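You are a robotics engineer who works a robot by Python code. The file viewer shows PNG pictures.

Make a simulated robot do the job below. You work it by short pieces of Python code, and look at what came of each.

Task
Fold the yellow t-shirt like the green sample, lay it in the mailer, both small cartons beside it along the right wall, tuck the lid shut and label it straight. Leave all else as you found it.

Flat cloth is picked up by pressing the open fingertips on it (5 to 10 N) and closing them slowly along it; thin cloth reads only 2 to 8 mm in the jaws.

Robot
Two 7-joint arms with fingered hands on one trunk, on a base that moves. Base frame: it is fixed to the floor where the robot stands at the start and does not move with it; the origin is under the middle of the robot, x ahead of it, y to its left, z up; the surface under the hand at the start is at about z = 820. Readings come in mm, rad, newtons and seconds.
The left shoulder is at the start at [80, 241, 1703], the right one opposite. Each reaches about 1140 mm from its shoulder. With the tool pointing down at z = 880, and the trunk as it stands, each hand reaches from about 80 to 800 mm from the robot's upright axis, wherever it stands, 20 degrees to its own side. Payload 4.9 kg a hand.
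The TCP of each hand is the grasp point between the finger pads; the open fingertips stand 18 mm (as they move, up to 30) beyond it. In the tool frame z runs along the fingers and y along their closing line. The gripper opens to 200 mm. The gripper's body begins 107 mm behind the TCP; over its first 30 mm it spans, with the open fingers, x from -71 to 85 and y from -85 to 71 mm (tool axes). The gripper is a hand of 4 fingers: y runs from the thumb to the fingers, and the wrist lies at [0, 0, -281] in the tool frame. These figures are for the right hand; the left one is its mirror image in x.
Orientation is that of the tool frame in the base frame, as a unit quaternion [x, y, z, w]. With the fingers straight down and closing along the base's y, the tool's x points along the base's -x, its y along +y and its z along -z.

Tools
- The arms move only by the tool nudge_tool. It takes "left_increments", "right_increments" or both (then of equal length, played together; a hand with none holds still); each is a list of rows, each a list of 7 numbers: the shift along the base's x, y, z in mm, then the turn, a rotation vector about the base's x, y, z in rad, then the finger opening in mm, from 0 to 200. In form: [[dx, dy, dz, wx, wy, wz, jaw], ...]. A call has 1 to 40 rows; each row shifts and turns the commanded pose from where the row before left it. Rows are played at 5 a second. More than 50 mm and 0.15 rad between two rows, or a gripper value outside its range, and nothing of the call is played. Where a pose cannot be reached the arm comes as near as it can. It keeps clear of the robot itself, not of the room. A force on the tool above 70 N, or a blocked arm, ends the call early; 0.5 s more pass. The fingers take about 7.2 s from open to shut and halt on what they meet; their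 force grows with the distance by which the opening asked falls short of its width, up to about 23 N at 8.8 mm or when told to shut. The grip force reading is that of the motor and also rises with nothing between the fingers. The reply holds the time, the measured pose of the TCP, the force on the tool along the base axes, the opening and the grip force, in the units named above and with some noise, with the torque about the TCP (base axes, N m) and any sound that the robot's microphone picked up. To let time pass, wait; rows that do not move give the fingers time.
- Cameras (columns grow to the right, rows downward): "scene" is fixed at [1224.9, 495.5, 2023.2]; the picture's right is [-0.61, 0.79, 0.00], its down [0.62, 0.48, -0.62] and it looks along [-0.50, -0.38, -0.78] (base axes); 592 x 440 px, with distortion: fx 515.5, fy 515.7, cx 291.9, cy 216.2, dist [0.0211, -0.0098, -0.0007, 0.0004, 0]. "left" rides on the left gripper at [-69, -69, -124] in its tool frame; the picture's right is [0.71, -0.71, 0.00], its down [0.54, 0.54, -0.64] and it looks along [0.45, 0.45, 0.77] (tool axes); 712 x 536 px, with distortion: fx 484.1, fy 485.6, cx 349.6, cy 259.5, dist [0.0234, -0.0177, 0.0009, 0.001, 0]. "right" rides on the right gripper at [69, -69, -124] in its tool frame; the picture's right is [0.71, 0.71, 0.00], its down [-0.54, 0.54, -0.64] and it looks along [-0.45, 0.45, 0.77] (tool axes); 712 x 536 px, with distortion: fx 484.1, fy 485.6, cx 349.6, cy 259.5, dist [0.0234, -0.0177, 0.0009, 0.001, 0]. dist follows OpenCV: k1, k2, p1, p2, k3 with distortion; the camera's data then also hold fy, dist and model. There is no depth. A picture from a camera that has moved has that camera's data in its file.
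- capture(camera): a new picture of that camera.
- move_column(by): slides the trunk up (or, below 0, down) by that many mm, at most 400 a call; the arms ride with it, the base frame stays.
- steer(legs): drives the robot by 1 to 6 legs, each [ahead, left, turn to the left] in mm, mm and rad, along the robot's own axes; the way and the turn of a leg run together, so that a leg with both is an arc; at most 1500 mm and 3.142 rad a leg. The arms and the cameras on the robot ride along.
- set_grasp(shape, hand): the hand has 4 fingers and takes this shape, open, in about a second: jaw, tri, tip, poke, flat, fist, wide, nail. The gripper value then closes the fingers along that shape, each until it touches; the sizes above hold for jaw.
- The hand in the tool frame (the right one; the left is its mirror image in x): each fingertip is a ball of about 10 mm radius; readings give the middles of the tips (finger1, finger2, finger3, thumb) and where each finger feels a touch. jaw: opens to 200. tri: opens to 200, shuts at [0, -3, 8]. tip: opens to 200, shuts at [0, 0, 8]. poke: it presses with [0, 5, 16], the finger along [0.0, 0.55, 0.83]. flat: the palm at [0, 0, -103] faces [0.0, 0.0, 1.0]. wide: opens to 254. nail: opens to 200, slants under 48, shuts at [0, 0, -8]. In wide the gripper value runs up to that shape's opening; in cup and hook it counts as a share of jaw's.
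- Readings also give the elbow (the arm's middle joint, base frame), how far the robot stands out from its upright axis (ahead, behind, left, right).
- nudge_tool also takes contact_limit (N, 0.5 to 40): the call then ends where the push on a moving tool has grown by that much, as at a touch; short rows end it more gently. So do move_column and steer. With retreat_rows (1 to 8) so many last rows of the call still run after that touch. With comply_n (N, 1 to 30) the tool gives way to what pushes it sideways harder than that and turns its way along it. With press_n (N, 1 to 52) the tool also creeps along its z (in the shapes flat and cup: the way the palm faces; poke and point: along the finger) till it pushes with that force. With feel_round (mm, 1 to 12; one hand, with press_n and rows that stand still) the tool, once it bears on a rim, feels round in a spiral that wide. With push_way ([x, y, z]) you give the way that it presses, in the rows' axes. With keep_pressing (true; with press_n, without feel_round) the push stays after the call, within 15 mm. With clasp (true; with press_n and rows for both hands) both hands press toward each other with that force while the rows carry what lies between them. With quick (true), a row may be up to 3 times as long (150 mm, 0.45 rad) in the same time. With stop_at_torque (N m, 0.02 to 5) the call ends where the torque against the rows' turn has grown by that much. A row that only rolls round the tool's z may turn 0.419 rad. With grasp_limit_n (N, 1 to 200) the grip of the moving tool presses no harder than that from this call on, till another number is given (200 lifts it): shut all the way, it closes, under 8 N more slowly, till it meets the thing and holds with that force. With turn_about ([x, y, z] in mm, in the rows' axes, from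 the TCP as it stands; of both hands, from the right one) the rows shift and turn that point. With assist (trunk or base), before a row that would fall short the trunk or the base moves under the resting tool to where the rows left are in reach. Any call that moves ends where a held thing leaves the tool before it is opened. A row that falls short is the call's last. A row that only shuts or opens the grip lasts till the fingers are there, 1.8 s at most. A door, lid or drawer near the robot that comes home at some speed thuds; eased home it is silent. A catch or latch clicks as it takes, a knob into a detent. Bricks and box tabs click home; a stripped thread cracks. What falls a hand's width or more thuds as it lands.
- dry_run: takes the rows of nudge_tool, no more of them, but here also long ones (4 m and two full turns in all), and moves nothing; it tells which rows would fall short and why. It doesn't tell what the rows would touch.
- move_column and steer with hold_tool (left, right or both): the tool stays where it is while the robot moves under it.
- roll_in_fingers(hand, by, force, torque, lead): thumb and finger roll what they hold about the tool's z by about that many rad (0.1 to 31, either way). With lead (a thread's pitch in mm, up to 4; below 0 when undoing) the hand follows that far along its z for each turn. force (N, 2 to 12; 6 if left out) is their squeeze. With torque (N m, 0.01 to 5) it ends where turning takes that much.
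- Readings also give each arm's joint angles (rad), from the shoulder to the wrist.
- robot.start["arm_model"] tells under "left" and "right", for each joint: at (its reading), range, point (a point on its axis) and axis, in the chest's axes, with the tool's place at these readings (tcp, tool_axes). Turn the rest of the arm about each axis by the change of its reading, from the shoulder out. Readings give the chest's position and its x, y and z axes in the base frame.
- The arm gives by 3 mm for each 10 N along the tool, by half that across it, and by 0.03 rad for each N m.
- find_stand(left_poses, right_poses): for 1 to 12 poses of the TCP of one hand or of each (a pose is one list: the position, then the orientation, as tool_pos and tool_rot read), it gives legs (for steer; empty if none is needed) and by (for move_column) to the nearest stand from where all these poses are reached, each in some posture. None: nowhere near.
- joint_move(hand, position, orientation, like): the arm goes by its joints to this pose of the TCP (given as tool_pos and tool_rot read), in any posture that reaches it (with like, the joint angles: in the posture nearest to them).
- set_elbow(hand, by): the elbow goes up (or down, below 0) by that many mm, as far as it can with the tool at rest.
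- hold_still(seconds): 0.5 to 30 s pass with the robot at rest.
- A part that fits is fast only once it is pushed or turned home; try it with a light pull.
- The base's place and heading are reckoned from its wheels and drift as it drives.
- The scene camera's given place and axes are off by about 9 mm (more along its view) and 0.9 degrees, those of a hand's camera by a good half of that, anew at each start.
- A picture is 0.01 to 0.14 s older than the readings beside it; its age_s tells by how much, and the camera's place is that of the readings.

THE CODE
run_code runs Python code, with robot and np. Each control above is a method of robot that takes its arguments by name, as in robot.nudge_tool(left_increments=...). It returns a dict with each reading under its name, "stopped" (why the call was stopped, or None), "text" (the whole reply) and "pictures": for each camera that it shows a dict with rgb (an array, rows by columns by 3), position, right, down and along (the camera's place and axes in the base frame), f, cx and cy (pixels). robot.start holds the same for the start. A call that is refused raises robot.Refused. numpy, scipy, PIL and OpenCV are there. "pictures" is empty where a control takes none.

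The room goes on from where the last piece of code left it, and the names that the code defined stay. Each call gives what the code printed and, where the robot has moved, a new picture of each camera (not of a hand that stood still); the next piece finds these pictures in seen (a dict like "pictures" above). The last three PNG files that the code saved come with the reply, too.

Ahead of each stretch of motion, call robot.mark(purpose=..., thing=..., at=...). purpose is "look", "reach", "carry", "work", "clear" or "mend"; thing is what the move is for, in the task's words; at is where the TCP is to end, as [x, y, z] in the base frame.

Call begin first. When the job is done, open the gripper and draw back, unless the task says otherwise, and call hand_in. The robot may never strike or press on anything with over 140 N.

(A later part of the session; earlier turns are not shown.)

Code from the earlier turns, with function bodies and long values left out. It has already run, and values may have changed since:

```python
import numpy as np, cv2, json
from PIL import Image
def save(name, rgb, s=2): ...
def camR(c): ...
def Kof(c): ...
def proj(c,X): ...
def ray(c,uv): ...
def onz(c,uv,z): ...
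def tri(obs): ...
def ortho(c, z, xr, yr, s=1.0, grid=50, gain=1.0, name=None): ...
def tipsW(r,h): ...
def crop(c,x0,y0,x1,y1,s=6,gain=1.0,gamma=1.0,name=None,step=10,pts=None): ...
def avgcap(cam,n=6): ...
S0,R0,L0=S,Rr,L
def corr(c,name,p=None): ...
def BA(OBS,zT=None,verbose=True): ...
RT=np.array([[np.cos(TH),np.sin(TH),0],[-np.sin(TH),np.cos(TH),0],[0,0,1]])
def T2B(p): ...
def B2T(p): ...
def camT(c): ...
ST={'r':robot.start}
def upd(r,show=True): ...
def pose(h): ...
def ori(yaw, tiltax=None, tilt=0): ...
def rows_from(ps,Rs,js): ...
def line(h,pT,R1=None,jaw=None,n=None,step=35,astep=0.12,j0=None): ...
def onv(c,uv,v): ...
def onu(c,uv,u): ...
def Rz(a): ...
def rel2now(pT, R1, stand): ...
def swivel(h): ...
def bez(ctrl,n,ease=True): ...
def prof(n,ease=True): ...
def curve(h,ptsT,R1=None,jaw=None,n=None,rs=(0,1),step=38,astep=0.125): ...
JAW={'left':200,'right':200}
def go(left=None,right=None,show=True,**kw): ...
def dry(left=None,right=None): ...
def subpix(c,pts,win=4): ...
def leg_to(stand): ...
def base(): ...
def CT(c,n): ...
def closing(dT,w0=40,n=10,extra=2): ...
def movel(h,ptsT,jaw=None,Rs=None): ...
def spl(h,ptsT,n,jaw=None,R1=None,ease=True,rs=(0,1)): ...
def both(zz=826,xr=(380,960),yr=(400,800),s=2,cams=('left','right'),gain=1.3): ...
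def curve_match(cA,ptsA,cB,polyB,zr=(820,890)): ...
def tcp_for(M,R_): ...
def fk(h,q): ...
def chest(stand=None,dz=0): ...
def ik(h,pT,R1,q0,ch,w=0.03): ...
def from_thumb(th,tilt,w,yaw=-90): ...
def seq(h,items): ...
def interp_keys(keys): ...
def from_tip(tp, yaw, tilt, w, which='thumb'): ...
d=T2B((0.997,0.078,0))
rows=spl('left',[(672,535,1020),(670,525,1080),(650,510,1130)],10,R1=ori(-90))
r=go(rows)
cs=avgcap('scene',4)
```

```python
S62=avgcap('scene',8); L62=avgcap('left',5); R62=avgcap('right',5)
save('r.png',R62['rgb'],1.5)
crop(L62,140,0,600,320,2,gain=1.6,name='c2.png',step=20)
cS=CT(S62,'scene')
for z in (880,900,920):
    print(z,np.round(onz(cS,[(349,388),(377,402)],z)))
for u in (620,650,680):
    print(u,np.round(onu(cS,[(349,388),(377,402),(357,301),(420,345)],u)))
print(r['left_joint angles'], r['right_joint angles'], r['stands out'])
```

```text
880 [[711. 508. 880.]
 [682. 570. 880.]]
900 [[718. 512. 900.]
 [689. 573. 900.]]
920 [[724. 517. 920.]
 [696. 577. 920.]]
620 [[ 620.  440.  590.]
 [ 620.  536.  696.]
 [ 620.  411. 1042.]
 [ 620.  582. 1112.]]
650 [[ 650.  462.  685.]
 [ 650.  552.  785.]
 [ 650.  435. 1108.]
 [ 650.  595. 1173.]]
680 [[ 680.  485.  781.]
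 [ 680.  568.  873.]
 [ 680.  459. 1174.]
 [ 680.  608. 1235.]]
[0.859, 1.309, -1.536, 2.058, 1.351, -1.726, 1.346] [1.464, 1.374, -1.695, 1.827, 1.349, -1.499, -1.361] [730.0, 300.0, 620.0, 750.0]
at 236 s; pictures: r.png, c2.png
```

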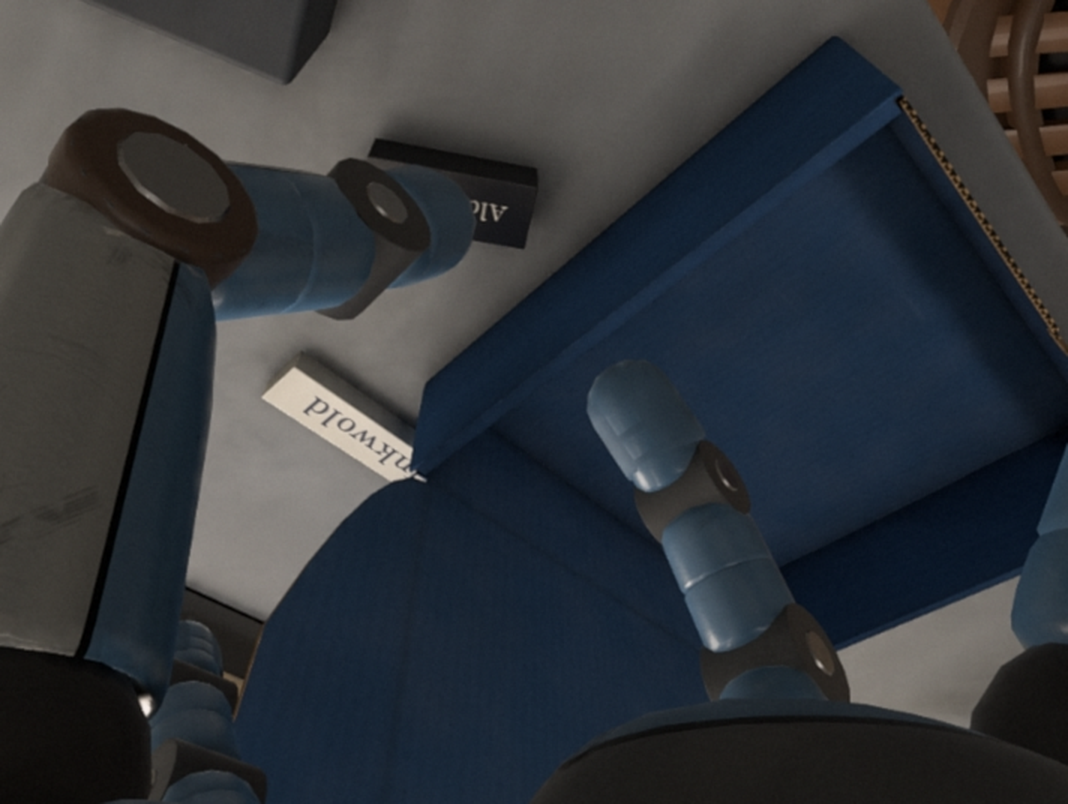

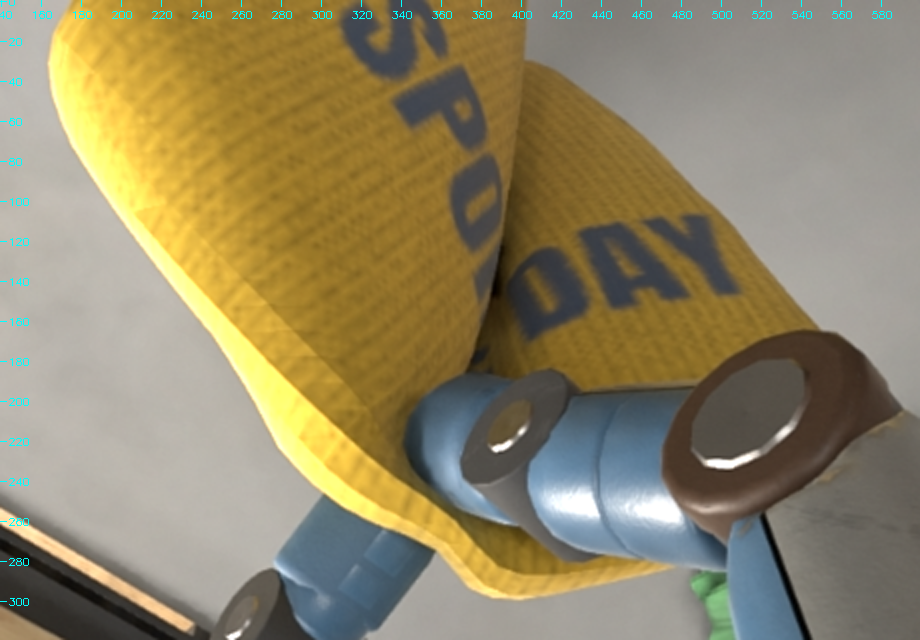

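```python
save('a.png',S62['rgb'],2); save('b.png',R0['rgb'],1.5)
cS=CT(S62,'scene')
for nm,p in [('post bottom',(188,130)),('post top',(163,2)),('rail left',(0,187)),('post mid',(180,90))]:
    print(nm,[np.round(onz(cS,[p],z)[0]) .tolist() for z in (0,400,820,1200)])
print([np.round(B2T(np.array(p,float))) for p in [(-275,-383,0),(-375,-726,0)]])
am=robot.start['arm_model']
print([j['range'] for j in am['left']['joints']] if 'joints' in am['left'] else am['left'])
```

```text
post bottom [[171.0, -1432.0, 0.0], [348.0, -999.0, 400.0], [534.0, -544.0, 820.0], [703.0, -133.0, 1200.0]]
post top [[-412.0, -2813.0, 0.0], [-120.0, -2109.0, 400.0], [186.0, -1370.0, 820.0], [462.0, -702.0, 1200.0]]
rail left [[1194.0, -1645.0, -0.0], [1171.0, -1170.0, 400.0], [1146.0, -671.0, 820.0], [1125.0, -220.0, 1200.0]]
post mid [[20.0, -1792.0, 0.0], [227.0, -1288.0, 400.0], [444.0, -760.0, 820.0], [641.0, -281.0, 1200.0]]
[array([-175., -438.,    0.]), array([-190., -795.,    0.])]
{'at': [1.20445, 0.74543, -1.60378, 1.79804, 0.7552, -1.71304, 2.11726], 'range': [[-1.8675, 1.8675], [-1.15192, 2.16421], [-2.56563, 2.56563], [0.03491, 2.56563], [-2.86234, 2.86234], [-2.00713, 2.00713], [-3.00197, 3.00197]], 'point': [[74.5, 241.9, 110.6], [74.9, 241.8, 0.2], [107.8, 326.7, -98.3], [222.8, 509.1, -329.0], [353.0, 463.2, -339.4], [590.3, 319.1, -298.3], [590.6, 319.0, -368.3]], 'axis': [[-0.003, 0.0005, 1.0], [0.9337, -0.3582, 0.003], [-0.2451, -0.6329, 0.7344], [-0.2918, -0.6743, -0.6784], [-0.8455, 0.5134, -0.1466], [-0.5189, -0.8548, -0.0005], [-0.0044, 0.0021, 1.0]], 'slides': [False, False, False, False, False, False, False], 'tcp': [591.6, 318.5, -579.0], 'tool_axes': [[-1.0, -0.0008, -0.0044], [-0.0008, 1.0, -0.0021], [0.0044, -0.0021, -1.0]]}
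at 236 s; pictures: a.png, b.png
```

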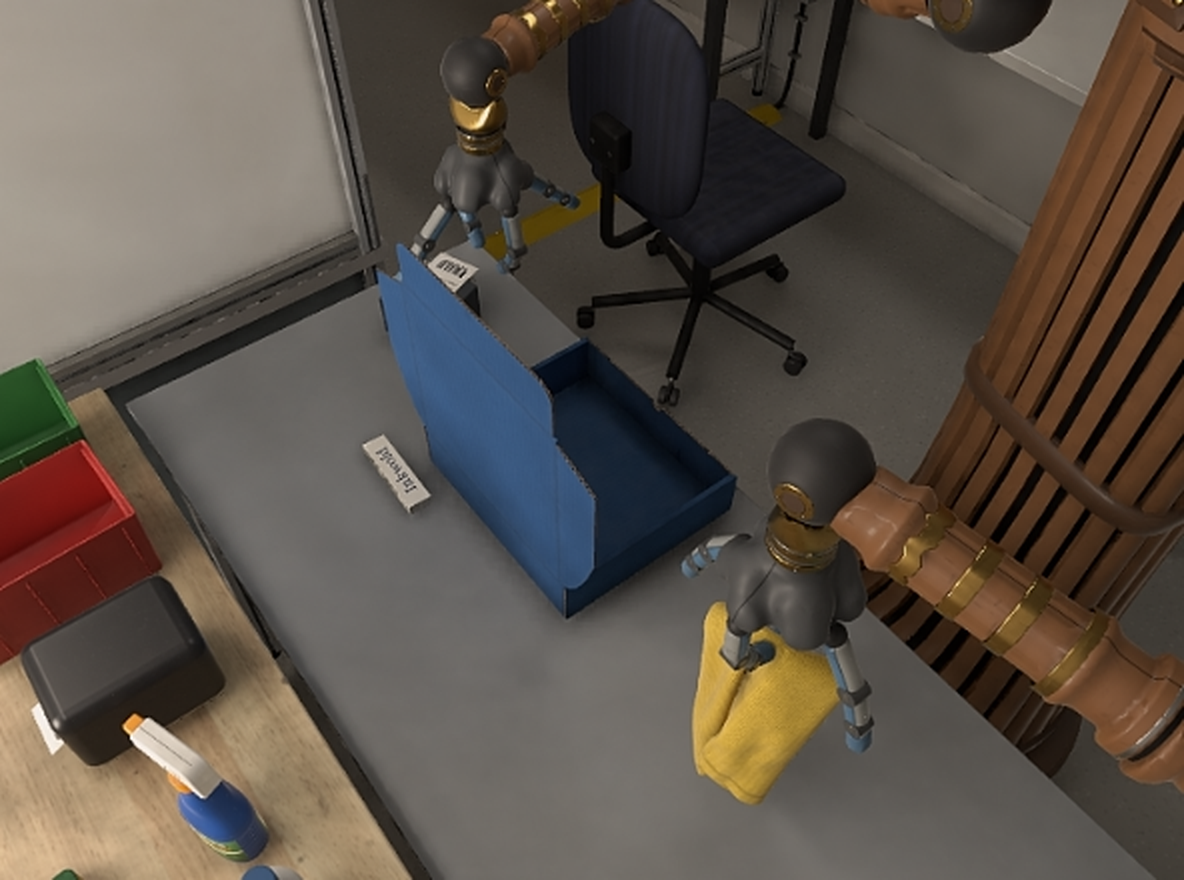

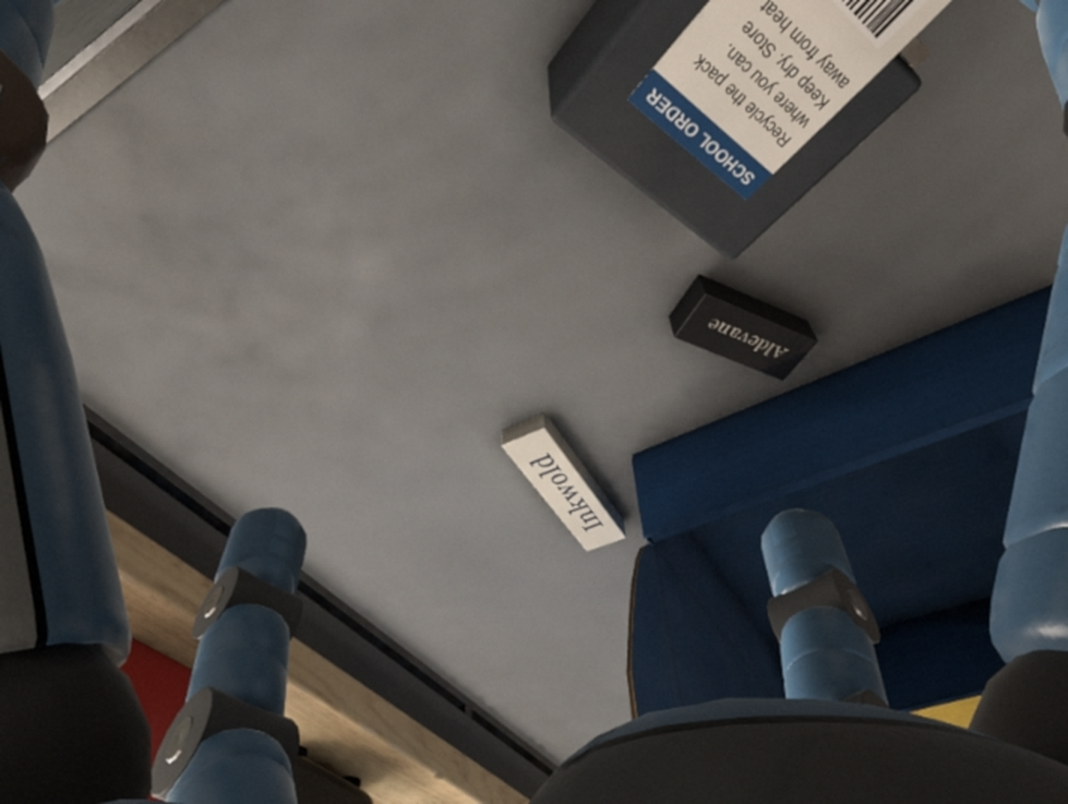

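```python
r=ST['r']
qL=np.array(r['left_joint angles']); qR=np.array(r['right_joint angles'])
def lean(yaw,deg,toward):
    # wrist leans toward the table direction 'toward'
    t=np.array([toward[0],toward[1],0.]); t/=np.linalg.norm(t)
    return ori(yaw,np.cross([0,0,1.],t),deg)
print(np.round(lean(-180,20,(0,-1)).apply([0,0,-281])@RT))
for stand,dz in [((20,70,0),0),((20,70,0),100),((20,100,-0.1),100)]:
    ch=chest(stand,dz); q=qL.copy(); print(stand,dz)
    for p,R_ in [((650,510,1130),ori(-90)),((600,560,1120),ori(-135)),((540,620,1090),ori(-180)),((530,480,900),lean(-180,20,(0,-1))),((530,300,900),lean(-180,20,(0,-1))),((530,150,940),lean(-180,20,(0,-1))),((530,0,910),lean(-180,20,(0,-1)))]:
        q,e,E,W=ik('left',p,R_,q,ch); print(' ',p,e,np.round(q,2),np.round(E))
    q,e,E,W=ik('right',(500,-210,1060),ori(0),qR,ch); print('  R',e,np.round(q,2),np.round(E))
```

```text
[  0. -96. 264.]
(20, 70, 0) 0
  (650, 510, 1130) 0.0 [ 1.24  1.36 -1.53  1.84  1.38 -1.66  0.59] [ 286.  706. 1382.]
  (600, 560, 1120) 0.0 [ 1.4   1.4  -1.6   1.92  1.4  -1.6  -0.26] [ 223.  732. 1395.]
  (540, 620, 1090) 0.0 [ 1.57  1.43 -1.7   1.96  1.39 -1.51 -1.16] [ 147.  748. 1404.]
  (530, 480, 900) 0.0 [ 1.27  1.16 -2.05  2.01  0.77 -1.63 -0.64] [ 260.  678. 1276.]
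  (530, 300, 900) 0.0 [ 0.93  0.99 -1.95  1.99  0.76 -1.84 -0.38] [ 353.  576. 1215.]
  (530, 150, 940) 0.0 [ 0.54  0.98 -1.77  1.91  0.89 -1.95 -0.15] [ 438.  458. 1215.]
  (530, 0, 910) 0.0 [ 0.13  0.95 -1.63  1.6   0.92 -1.89 -0.07] [ 468.  312. 1211.]
  R 0.1 [ 1.24  1.21 -1.75  2.32  1.19 -1.69 -0.49] [ 273. -556. 1307.]
(20, 70, 0) 100
  (650, 510, 1130) 0.0 [ 1.24  1.3  -1.69  1.78  1.28 -1.51  0.57] [ 282.  699. 1448.]
  (600, 560, 1120) 0.0 [ 1.38  1.37 -1.79  1.85  1.31 -1.42 -0.27] [ 227.  726. 1474.]
  (540, 620, 1090) 0.0 [ 1.52  1.43 -1.92  1.88  1.32 -1.29 -1.15] [ 165.  744. 1496.]
  (530, 480, 900) 0.0 [ 1.2   1.1  -2.18  1.81  0.7  -1.45 -0.61] [ 275.  655. 1348.]
  (530, 300, 900) 0.0 [ 0.9   0.93 -2.07  1.8   0.67 -1.65 -0.39] [ 347.  554. 1289.]
  (530, 150, 940) 0.0 [ 0.55  0.86 -1.85  1.74  0.74 -1.81 -0.24] [ 407.  444. 1272.]
  (530, 0, 910) 0.0 [ 0.1   0.84 -1.66  1.41  0.8  -1.74 -0.16] [ 436.  296. 1272.]
  R 0.1 [ 1.3   1.05 -1.91  2.21  0.96 -1.64 -0.6 ] [ 239. -533. 1338.]
(20, 100, -0.1) 100
  (650, 510, 1130) 0.0 [ 1.37  1.3  -1.72  1.87  1.27 -1.51  0.64] [ 296.  724. 1449.]
  (600, 560, 1120) 0.0 [ 1.5   1.38 -1.83  1.94  1.3  -1.4  -0.2 ] [ 240.  751. 1480.]
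  (540, 620, 1090) 0.0 [ 1.65  1.46 -1.96  1.97  1.31 -1.26 -1.08] [ 178.  768. 1507.]
  (530, 480, 900) 0.0 [ 1.3   1.1  -2.23  1.87  0.68 -1.47 -0.54] [ 298.  675. 1347.]
  (530, 300, 900) 0.0 [ 0.99  0.91 -2.09  1.84  0.66 -1.68 -0.33] [ 370.  568. 1283.]
  (530, 150, 940) 0.0 [ 0.62  0.84 -1.86  1.76  0.73 -1.84 -0.18] [ 428.  452. 1265.]
  (530, 0, 910) 0.0 [ 0.15  0.83 -1.65  1.41  0.8  -1.75 -0.11] [ 455.  301. 1268.]
  R 0.0 [ 1.19  1.07 -1.87  2.14  0.99 -1.61 -0.67] [ 217. -514. 1346.]
at 236 s; pictures: none, as the robot has not moved
```

```python
leg=leg_to((20,70,0)); print(leg)
robot.mark(purpose='carry',thing='folded yellow t-shirt (base moves in front of the mailer)',at=pose('left')[0].tolist())
r=upd(robot.steer(legs=[leg],hold_tool='both'),True)
print(base()); print(r['left_joint angles'], r['right_joint angles']); print(r['text'][:600])
```

```text
[17.017050290759215, -370.0999526464113, 0.16839923397278816]
t 244.6 stopped None
left T [ 650.5  510.3 1129. ] F [-1.   0.2 -0.1] w 20.8 gf 23.0 elb [ 284.3  707.9 1384. ]
right T [ 496.4 -209.3 1060.8] F [-1.  -0.  -1.8] w 45.5 gf 0.0 elb [ 265.9 -558.5 1320. ]
(array([19.1, 69.4]), -0.48)
[1.243, 1.367, -1.538, 1.85, 1.374, -1.662, 0.599] [1.236, 1.239, -1.761, 2.325, 1.194, -1.66, -0.471]
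t: 244.6
left_tool_pos: [754.0, 339.1, 1129.0]
left_tool_rot: [0.79, 0.614, 0.003, -0.003]
left_force: [-0.9, 0.4, -0.1]
left_torque: [-0.15, -0.4, -0.02]
left_gripper_width: 20.8
left_finger_force: 23.0
left_shape: tip
left_fingertips: [[-115.7, -0.4, 6.0], [-0.5, 8.4, 0.1], [114.9, -0.3, 5.6], [0.1, -11.9, 3.9]]
left_joint angles: [1.243, 1.367, -1.538, 1.85, 1.374, -1.662, 0.599]
left_elbow: [446.0, 618.9, 1384.0]
right_tool_pos: [431.6, -322.4, 1060.8]
right_tool_rot: [0.124, 0.992, 0.0, 0.003]
right_force: [-1.0, 0.2, -1.8]
right_torque: [-0.11, -0.02, 0.04]
right_gripper_width: 45.5
righ
at 245 s; pictures: scene, right
```

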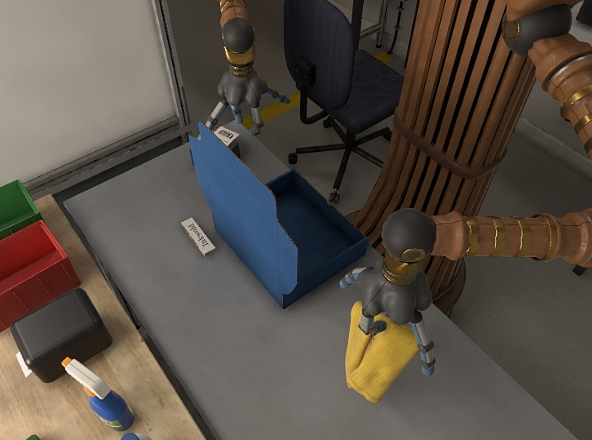

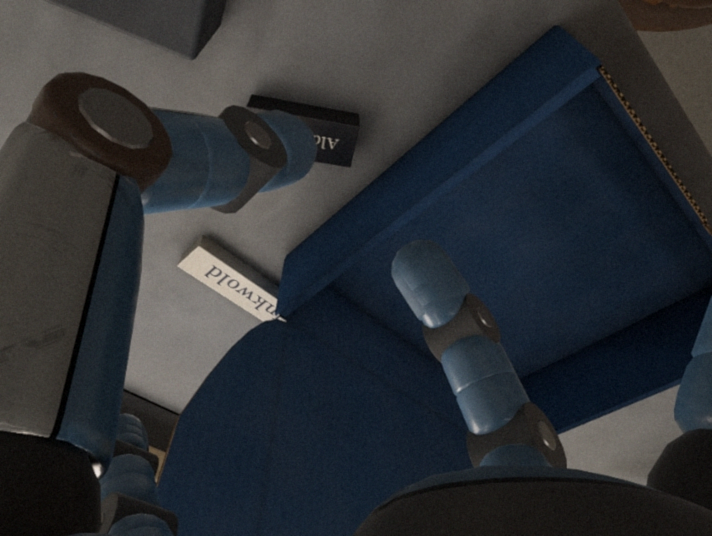

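```python
rows1=curve('left',[(600,560,1125),(545,680,1110),(540,690,1090)],R1=ori(-180),n=15)
dry(rows1)
robot.mark(purpose='carry',thing='folded yellow t-shirt',at=T2B((532,530,975)).tolist())
r=go(rows1,show=False)
rows2=spl('left',[(537,640,1060),(534,585,1025),(532,530,975)],11,R1=lean(-180,8,(0,-1)))
r=go(rows2)
cs=avgcap('scene',4);crop(cs,320,260,520,440,5,gain=1.2,name='c1.png')
```

```text
every row is in reach
left fingertips at the last pose, as now bent (base frame): [[577.0, 566.0, 1084.0], [687.0, 531.0, 1090.0], [801.0, 511.0, 1085.0], [692.0, 550.0, 1087.0]]
t 254.9 stopped None
["left joints allow a turn about the tool's z of: [2.443, -4.363]"]
left T [532.6 530.3 974.8] F [-2.2  1.  -0.7] w 20.8 gf 23.3 elb [ 191.6  724.2 1331. ]
right T [ 496.6 -209.3 1060.6] F [-1.1 -0.6 -2.5] w 45.5 gf 0.0 elb [ 266.9 -558.2 1320. ]
at 255 s; pictures: scene, left, c1.png
```

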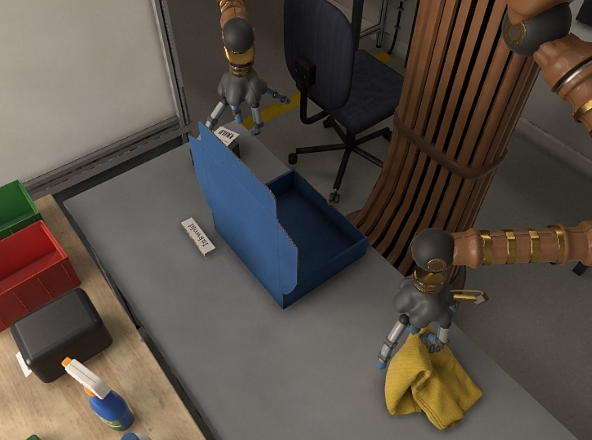

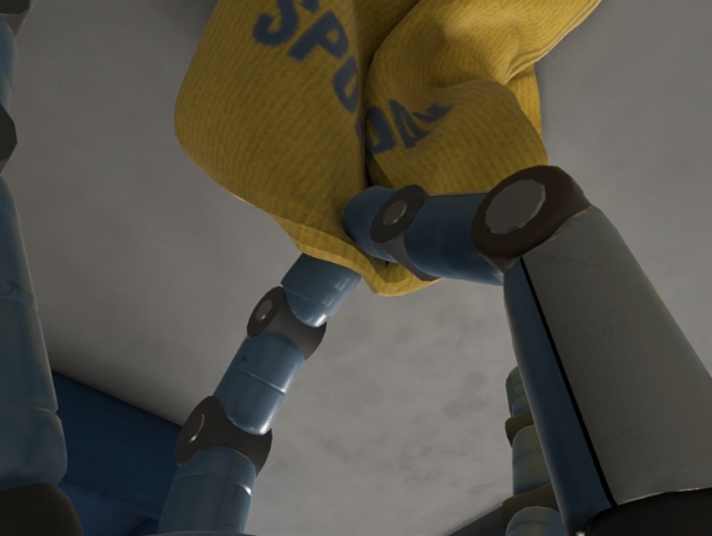

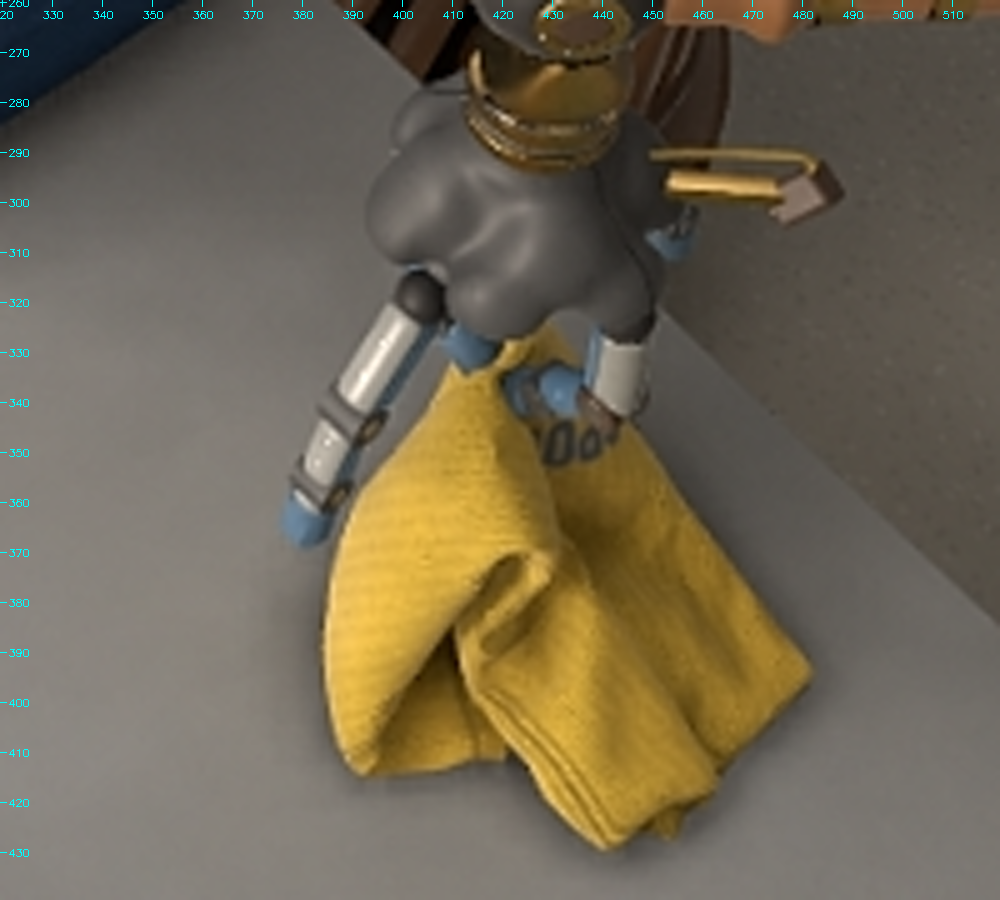

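```python
rows2=spl('left',[(531,480,935),(530,430,897),(530,380,872)],12,R1=lean(-180,22,(0,-1)))
dry(rows2)
r=go(rows2)
cs=avgcap('scene',4);crop(cs,290,230,490,420,5,gain=1.2,name='c1.png')
```

```text
every row is in reach
left fingertips at the last pose, as now bent (base frame): [[493.0, 272.0, 867.0], [606.0, 235.0, 869.0], [718.0, 216.0, 866.0], [609.0, 254.0, 873.0]]
t 257.7 stopped None
["left joints allow a turn about the tool's z of: [2.967, -4.014]"]
left T [529.7 380.  872.4] F [-1.4  1.5  1.8] w 20.5 gf 22.8 elb [ 323.6  619.9 1240. ]
right T [ 496.6 -210.3 1060.4] F [-0.7 -1.2 -2.6] w 45.5 gf 0.0 elb [ 266.9 -558.2 1320. ]
at 258 s; pictures: scene, left, c1.png
```

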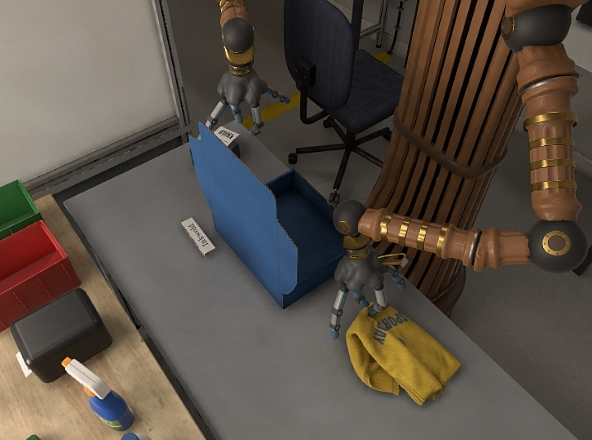

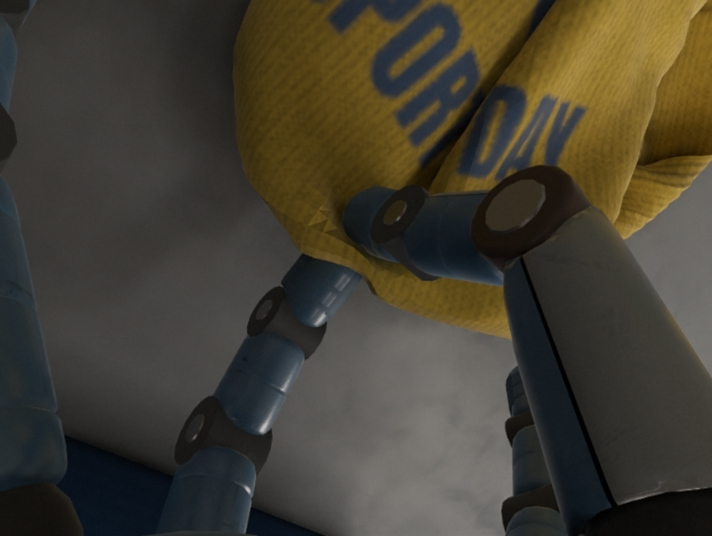

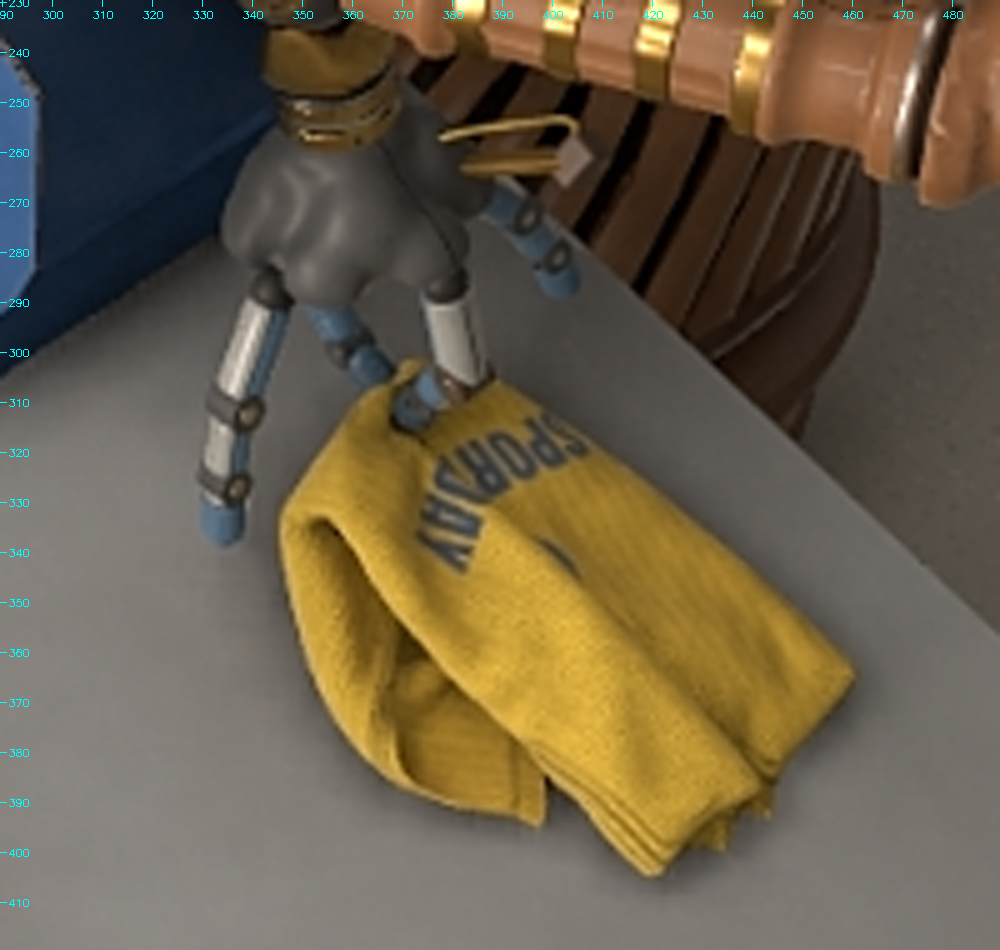

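```python
S63=avgcap('scene',10); L63=avgcap('left',5)
ortho(CT(S63,'scene'),832,(400,720),(320,700),2.8,grid=20,gain=1.3,name='o1.png')
crop(S63,335,295,470,412,8,gain=1.3,name='c1.png')
crop(L63,200,0,712,360,2,gain=2,name='c2.png',step=20)
```

```text
at 258 s; pictures: o1.png, c1.png, c2.png
```

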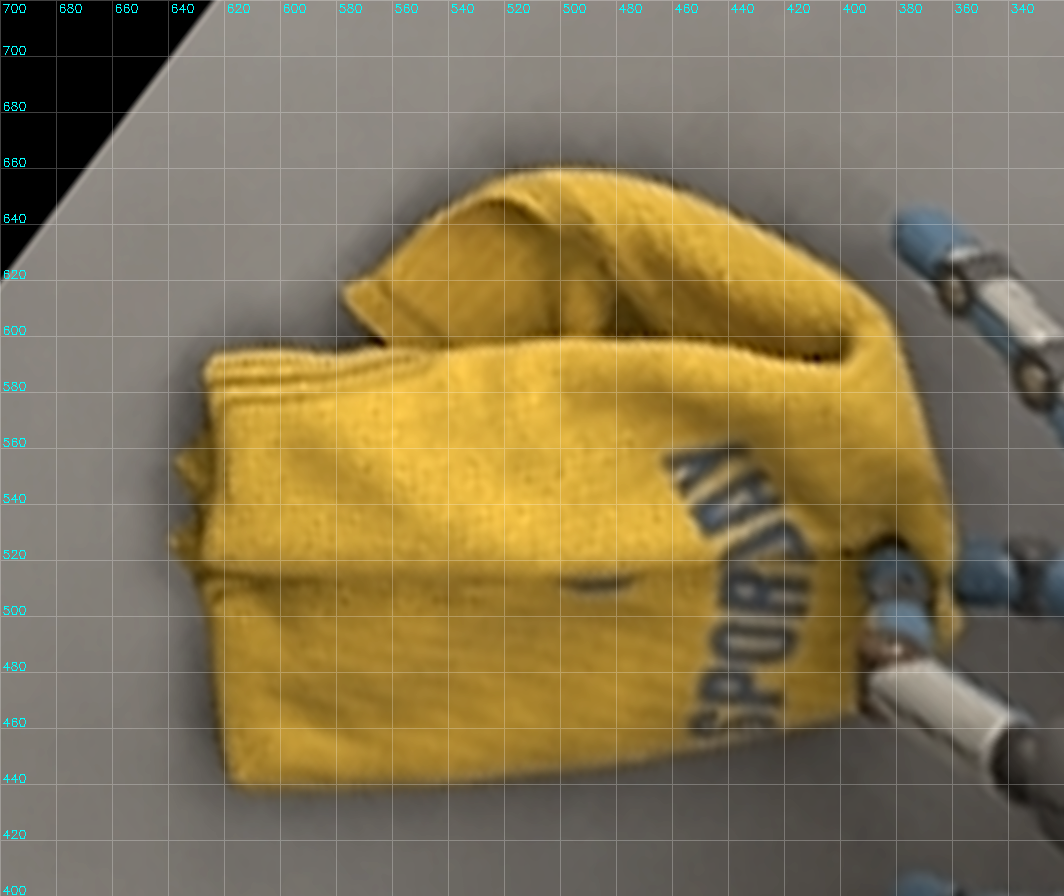

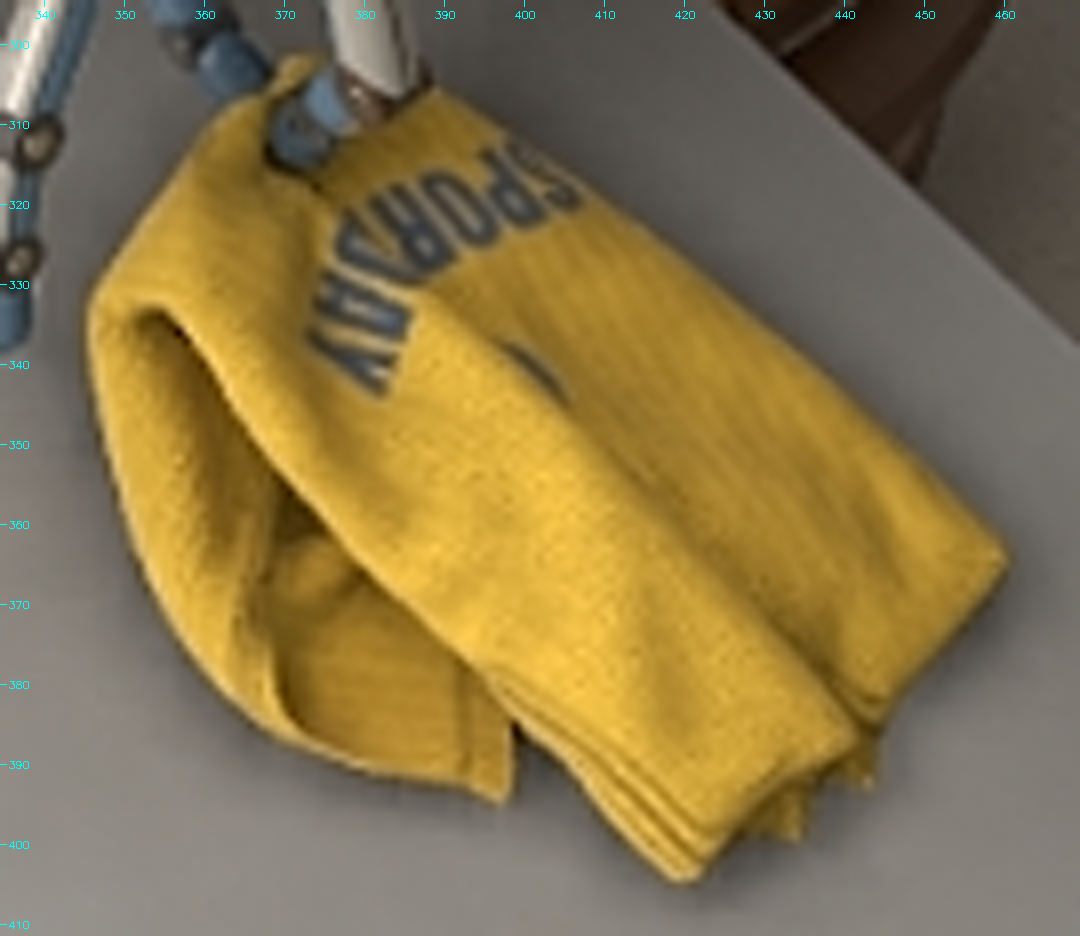

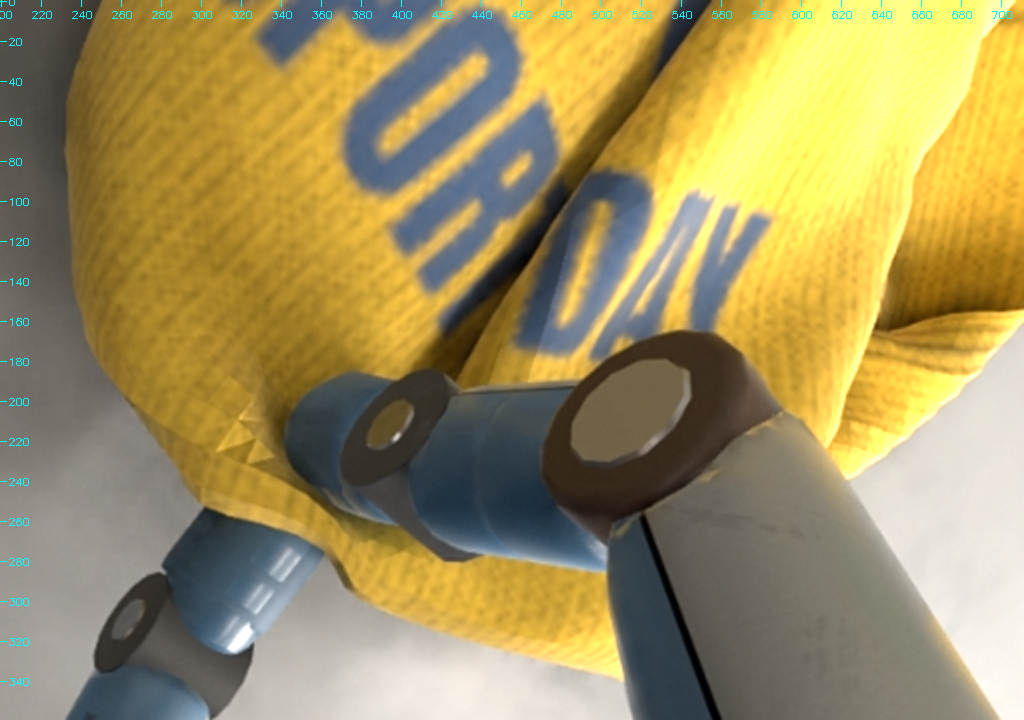

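```python
rows=spl('left',[(542,378,862),(555,376,848)],5,R1=lean(-180,28,(0,-1)))
robot.mark(purpose='mend',thing='folded yellow t-shirt (set down to regrip at both fold corners)',at=T2B((555,376,848)).tolist())
rows+= [[0,0,0,0,0,0,w] for w in (8,14,20,26,32,38)]
r=go(rows)
print([np.round(B2T(p),1) for p in tipsW(r,'left')])
cs=avgcap('scene',4);crop(cs,315,275,470,420,6,gain=1.3,name='c1.png')
```

```text
t 261.6 stopped None
["left joints allow a turn about the tool's z of: [2.967, -4.538]"]
left T [555.1 375.  848.4] F [-1.2  0.3  1.9] w 37.7 gf 0.1 elb [ 356.   584.6 1230. ]
right T [ 496.3 -210.6 1060.5] F [ 0.  -0.9 -2.8] w 45.5 gf 0.1 elb [ 265.9 -558.5 1320. ]
[array([409.2, 369.4, 860.6]), array([554.8, 355.5, 828.4]), array([700.5, 368.9, 859.2]), array([555.7, 403.6, 855.3])]
at 262 s; pictures: scene, left, c1.png
```

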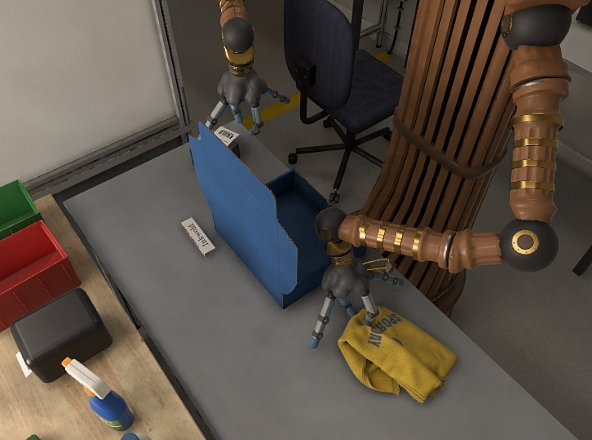

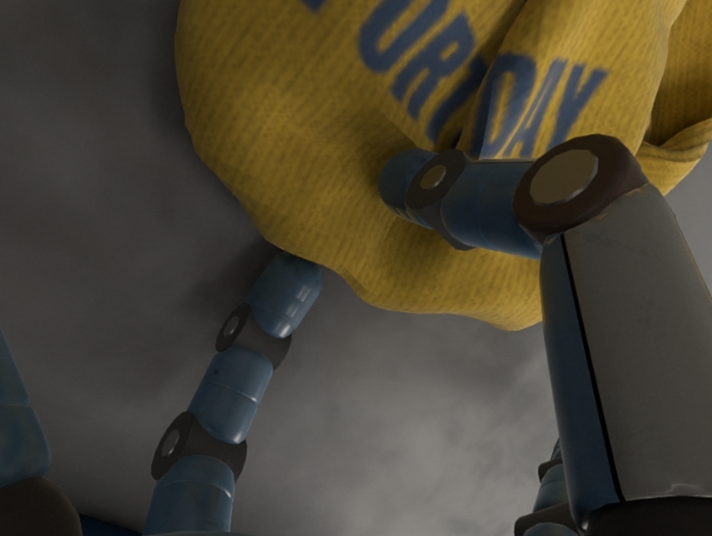

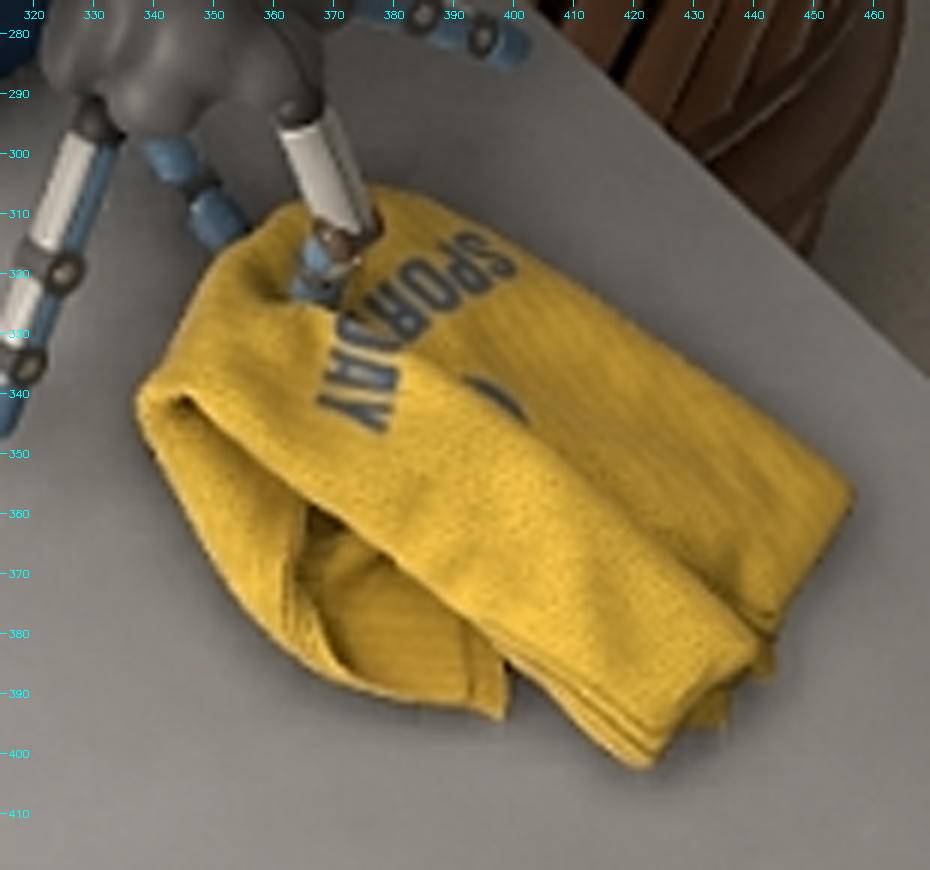

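```python
rows=curve('left',[(555,355,885),(560,375,960),(610,430,1010)],R1=ori(-225),jaw=80,rs=(0.25,1))
print(len(rows)); dry(rows)
robot.mark(purpose='reach',thing='folded yellow t-shirt, far fold corner',at=T2B((610,430,1010)).tolist())
r=go(rows,show=False)
r=upd(robot.set_grasp(shape='jaw',hand='left'),False); JAW['left']=200
r=upd(robot.set_grasp(shape='jaw',hand='right'),True); JAW['right']=200
print(r['left_fingertips'],r['right_fingertips'])
S64=avgcap('scene',8); L64=avgcap('left',5)
a=ortho(CT(S64,'scene'),832,(400,720),(320,680),1.8,grid=20,gain=1.3)
b=ortho(CT(L64,'left'),832,(400,720),(320,680),1.8,grid=20,gain=1.3)
Image.fromarray(np.concatenate([a,b],1)).save('o1.png')
save('l.png',L64['rgb'],1.5)
```

```text
11
every row is in reach
left fingertips at the last pose, as now bent (base frame): [[620.0, 397.0, 1023.0], [673.0, 258.0, 1002.0], [771.0, 147.0, 1022.0], [720.0, 286.0, 1002.0]]
t 266.2 stopped None
left T [ 610.6  431.6 1009.3] F [-1.7 -0.2  0. ] w 199.7 gf 0.0 elb [ 297.1  697.8 1369. ]
right T [ 496.5 -209.7 1060.6] F [-0.6 -1.2 -2. ] w 188.5 gf 0.1 elb [ 266.9 -558.2 1319. ]
[[-110.0, -0.3, 8.3], [0.5, 109.8, 7.2], [110.1, -0.5, 8.0], [0.2, -109.2, 8.5]] [[110.3, -0.1, 7.7], [0.0, 108.7, 9.3], [-110.3, 0.3, 8.3], [-0.1, -108.4, 9.3]]
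at 266 s; pictures: scene, right, left, o1.png, l.png
```

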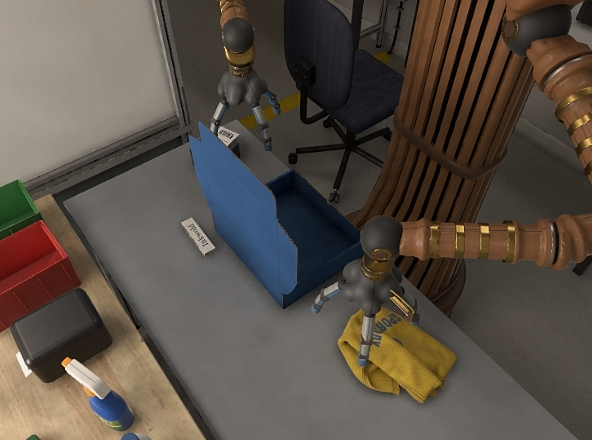

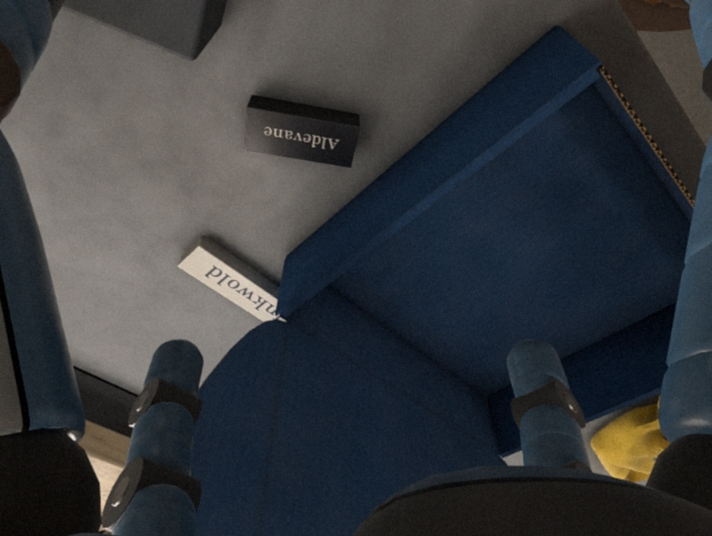

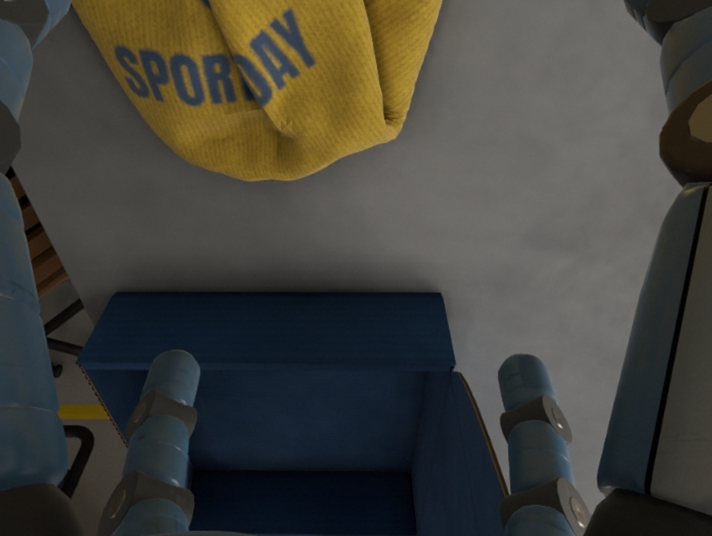

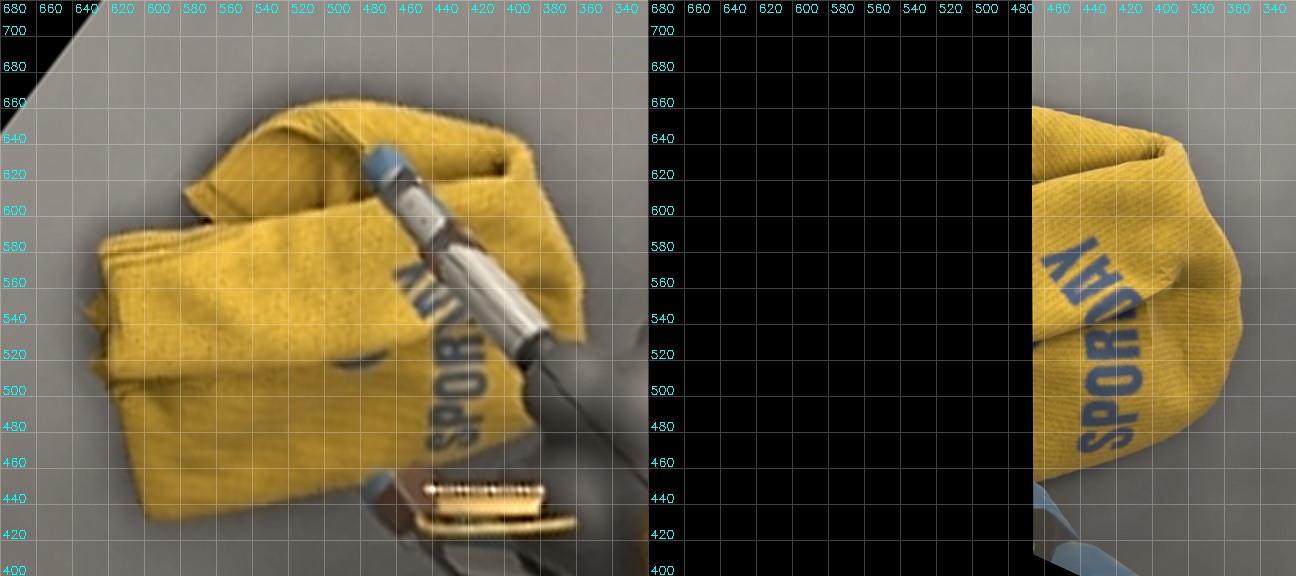

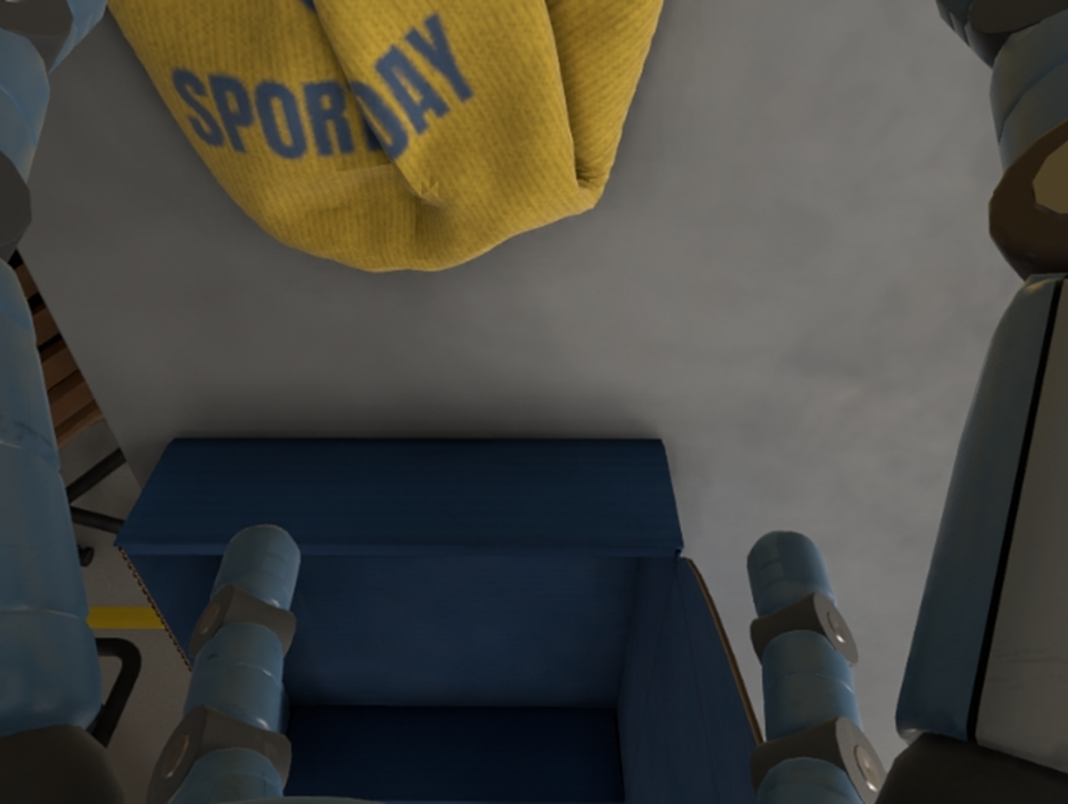

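```python
R64=avgcap('right',8)
rr=curve('right',[(470,-50,1060),(440,150,1030),(435,290,955)],R1=ori(-10),jaw=70,n=22)
rl=curve('left',[(630,425,1000),(640,410,975)],R1=ori(-255),jaw=70,n=22)
dry(rl,rr)
robot.mark(purpose='reach',thing='folded yellow t-shirt, both fold corners',at=T2B((435,290,955)).tolist())
r=go(rl,rr)
print(r['left_fingertips'],r['right_fingertips'])
S65=avgcap('scene',8); L65=avgcap('left',5); R65=avgcap('right',5)
crop(R65,0,0,712,536,1.5,gain=1.5,name='r.png',step=50)
crop(L65,0,0,712,536,1.5,gain=1.5,name='l.png',step=50)
```

```text
every row is in reach
left fingertips at the last pose, as now bent (base frame): [[717.0, 354.0, 967.0], [609.0, 242.0, 967.0], [721.0, 134.0, 967.0], [828.0, 246.0, 968.0]]
right fingertips at the last pose, as now bent (base frame): [[391.0, 220.0, 946.0], [536.0, 275.0, 946.0], [592.0, 131.0, 946.0], [447.0, 76.0, 946.0]]
t 271.9 stopped None
["left joints allow a turn about the tool's z of: [0.873, -5.411]", "right joints allow a turn about the tool's z of: [2.967, -3.491]"]
left T [639.2 409.3 975.4] F [-1.6  0.4  0.1] w 69.4 gf 0.0 elb [ 336.8  674.7 1368. ]
right T [434.7 288.7 954.8] F [-1.2 -0.7 -2.5] w 70.7 gf 0.1 elb [ 469.2 -127.  1232. ]
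[[-44.3, -0.3, 7.9], [-0.3, 43.7, 8.2], [44.0, 0.5, 8.7], [-0.5, -44.7, 7.0]] [[44.7, 0.9, 8.3], [0.1, 44.4, 8.3], [-44.6, -0.6, 8.2], [0.5, -44.3, 7.8]]
at 272 s; pictures: scene, right, left, r.png, l.png
```

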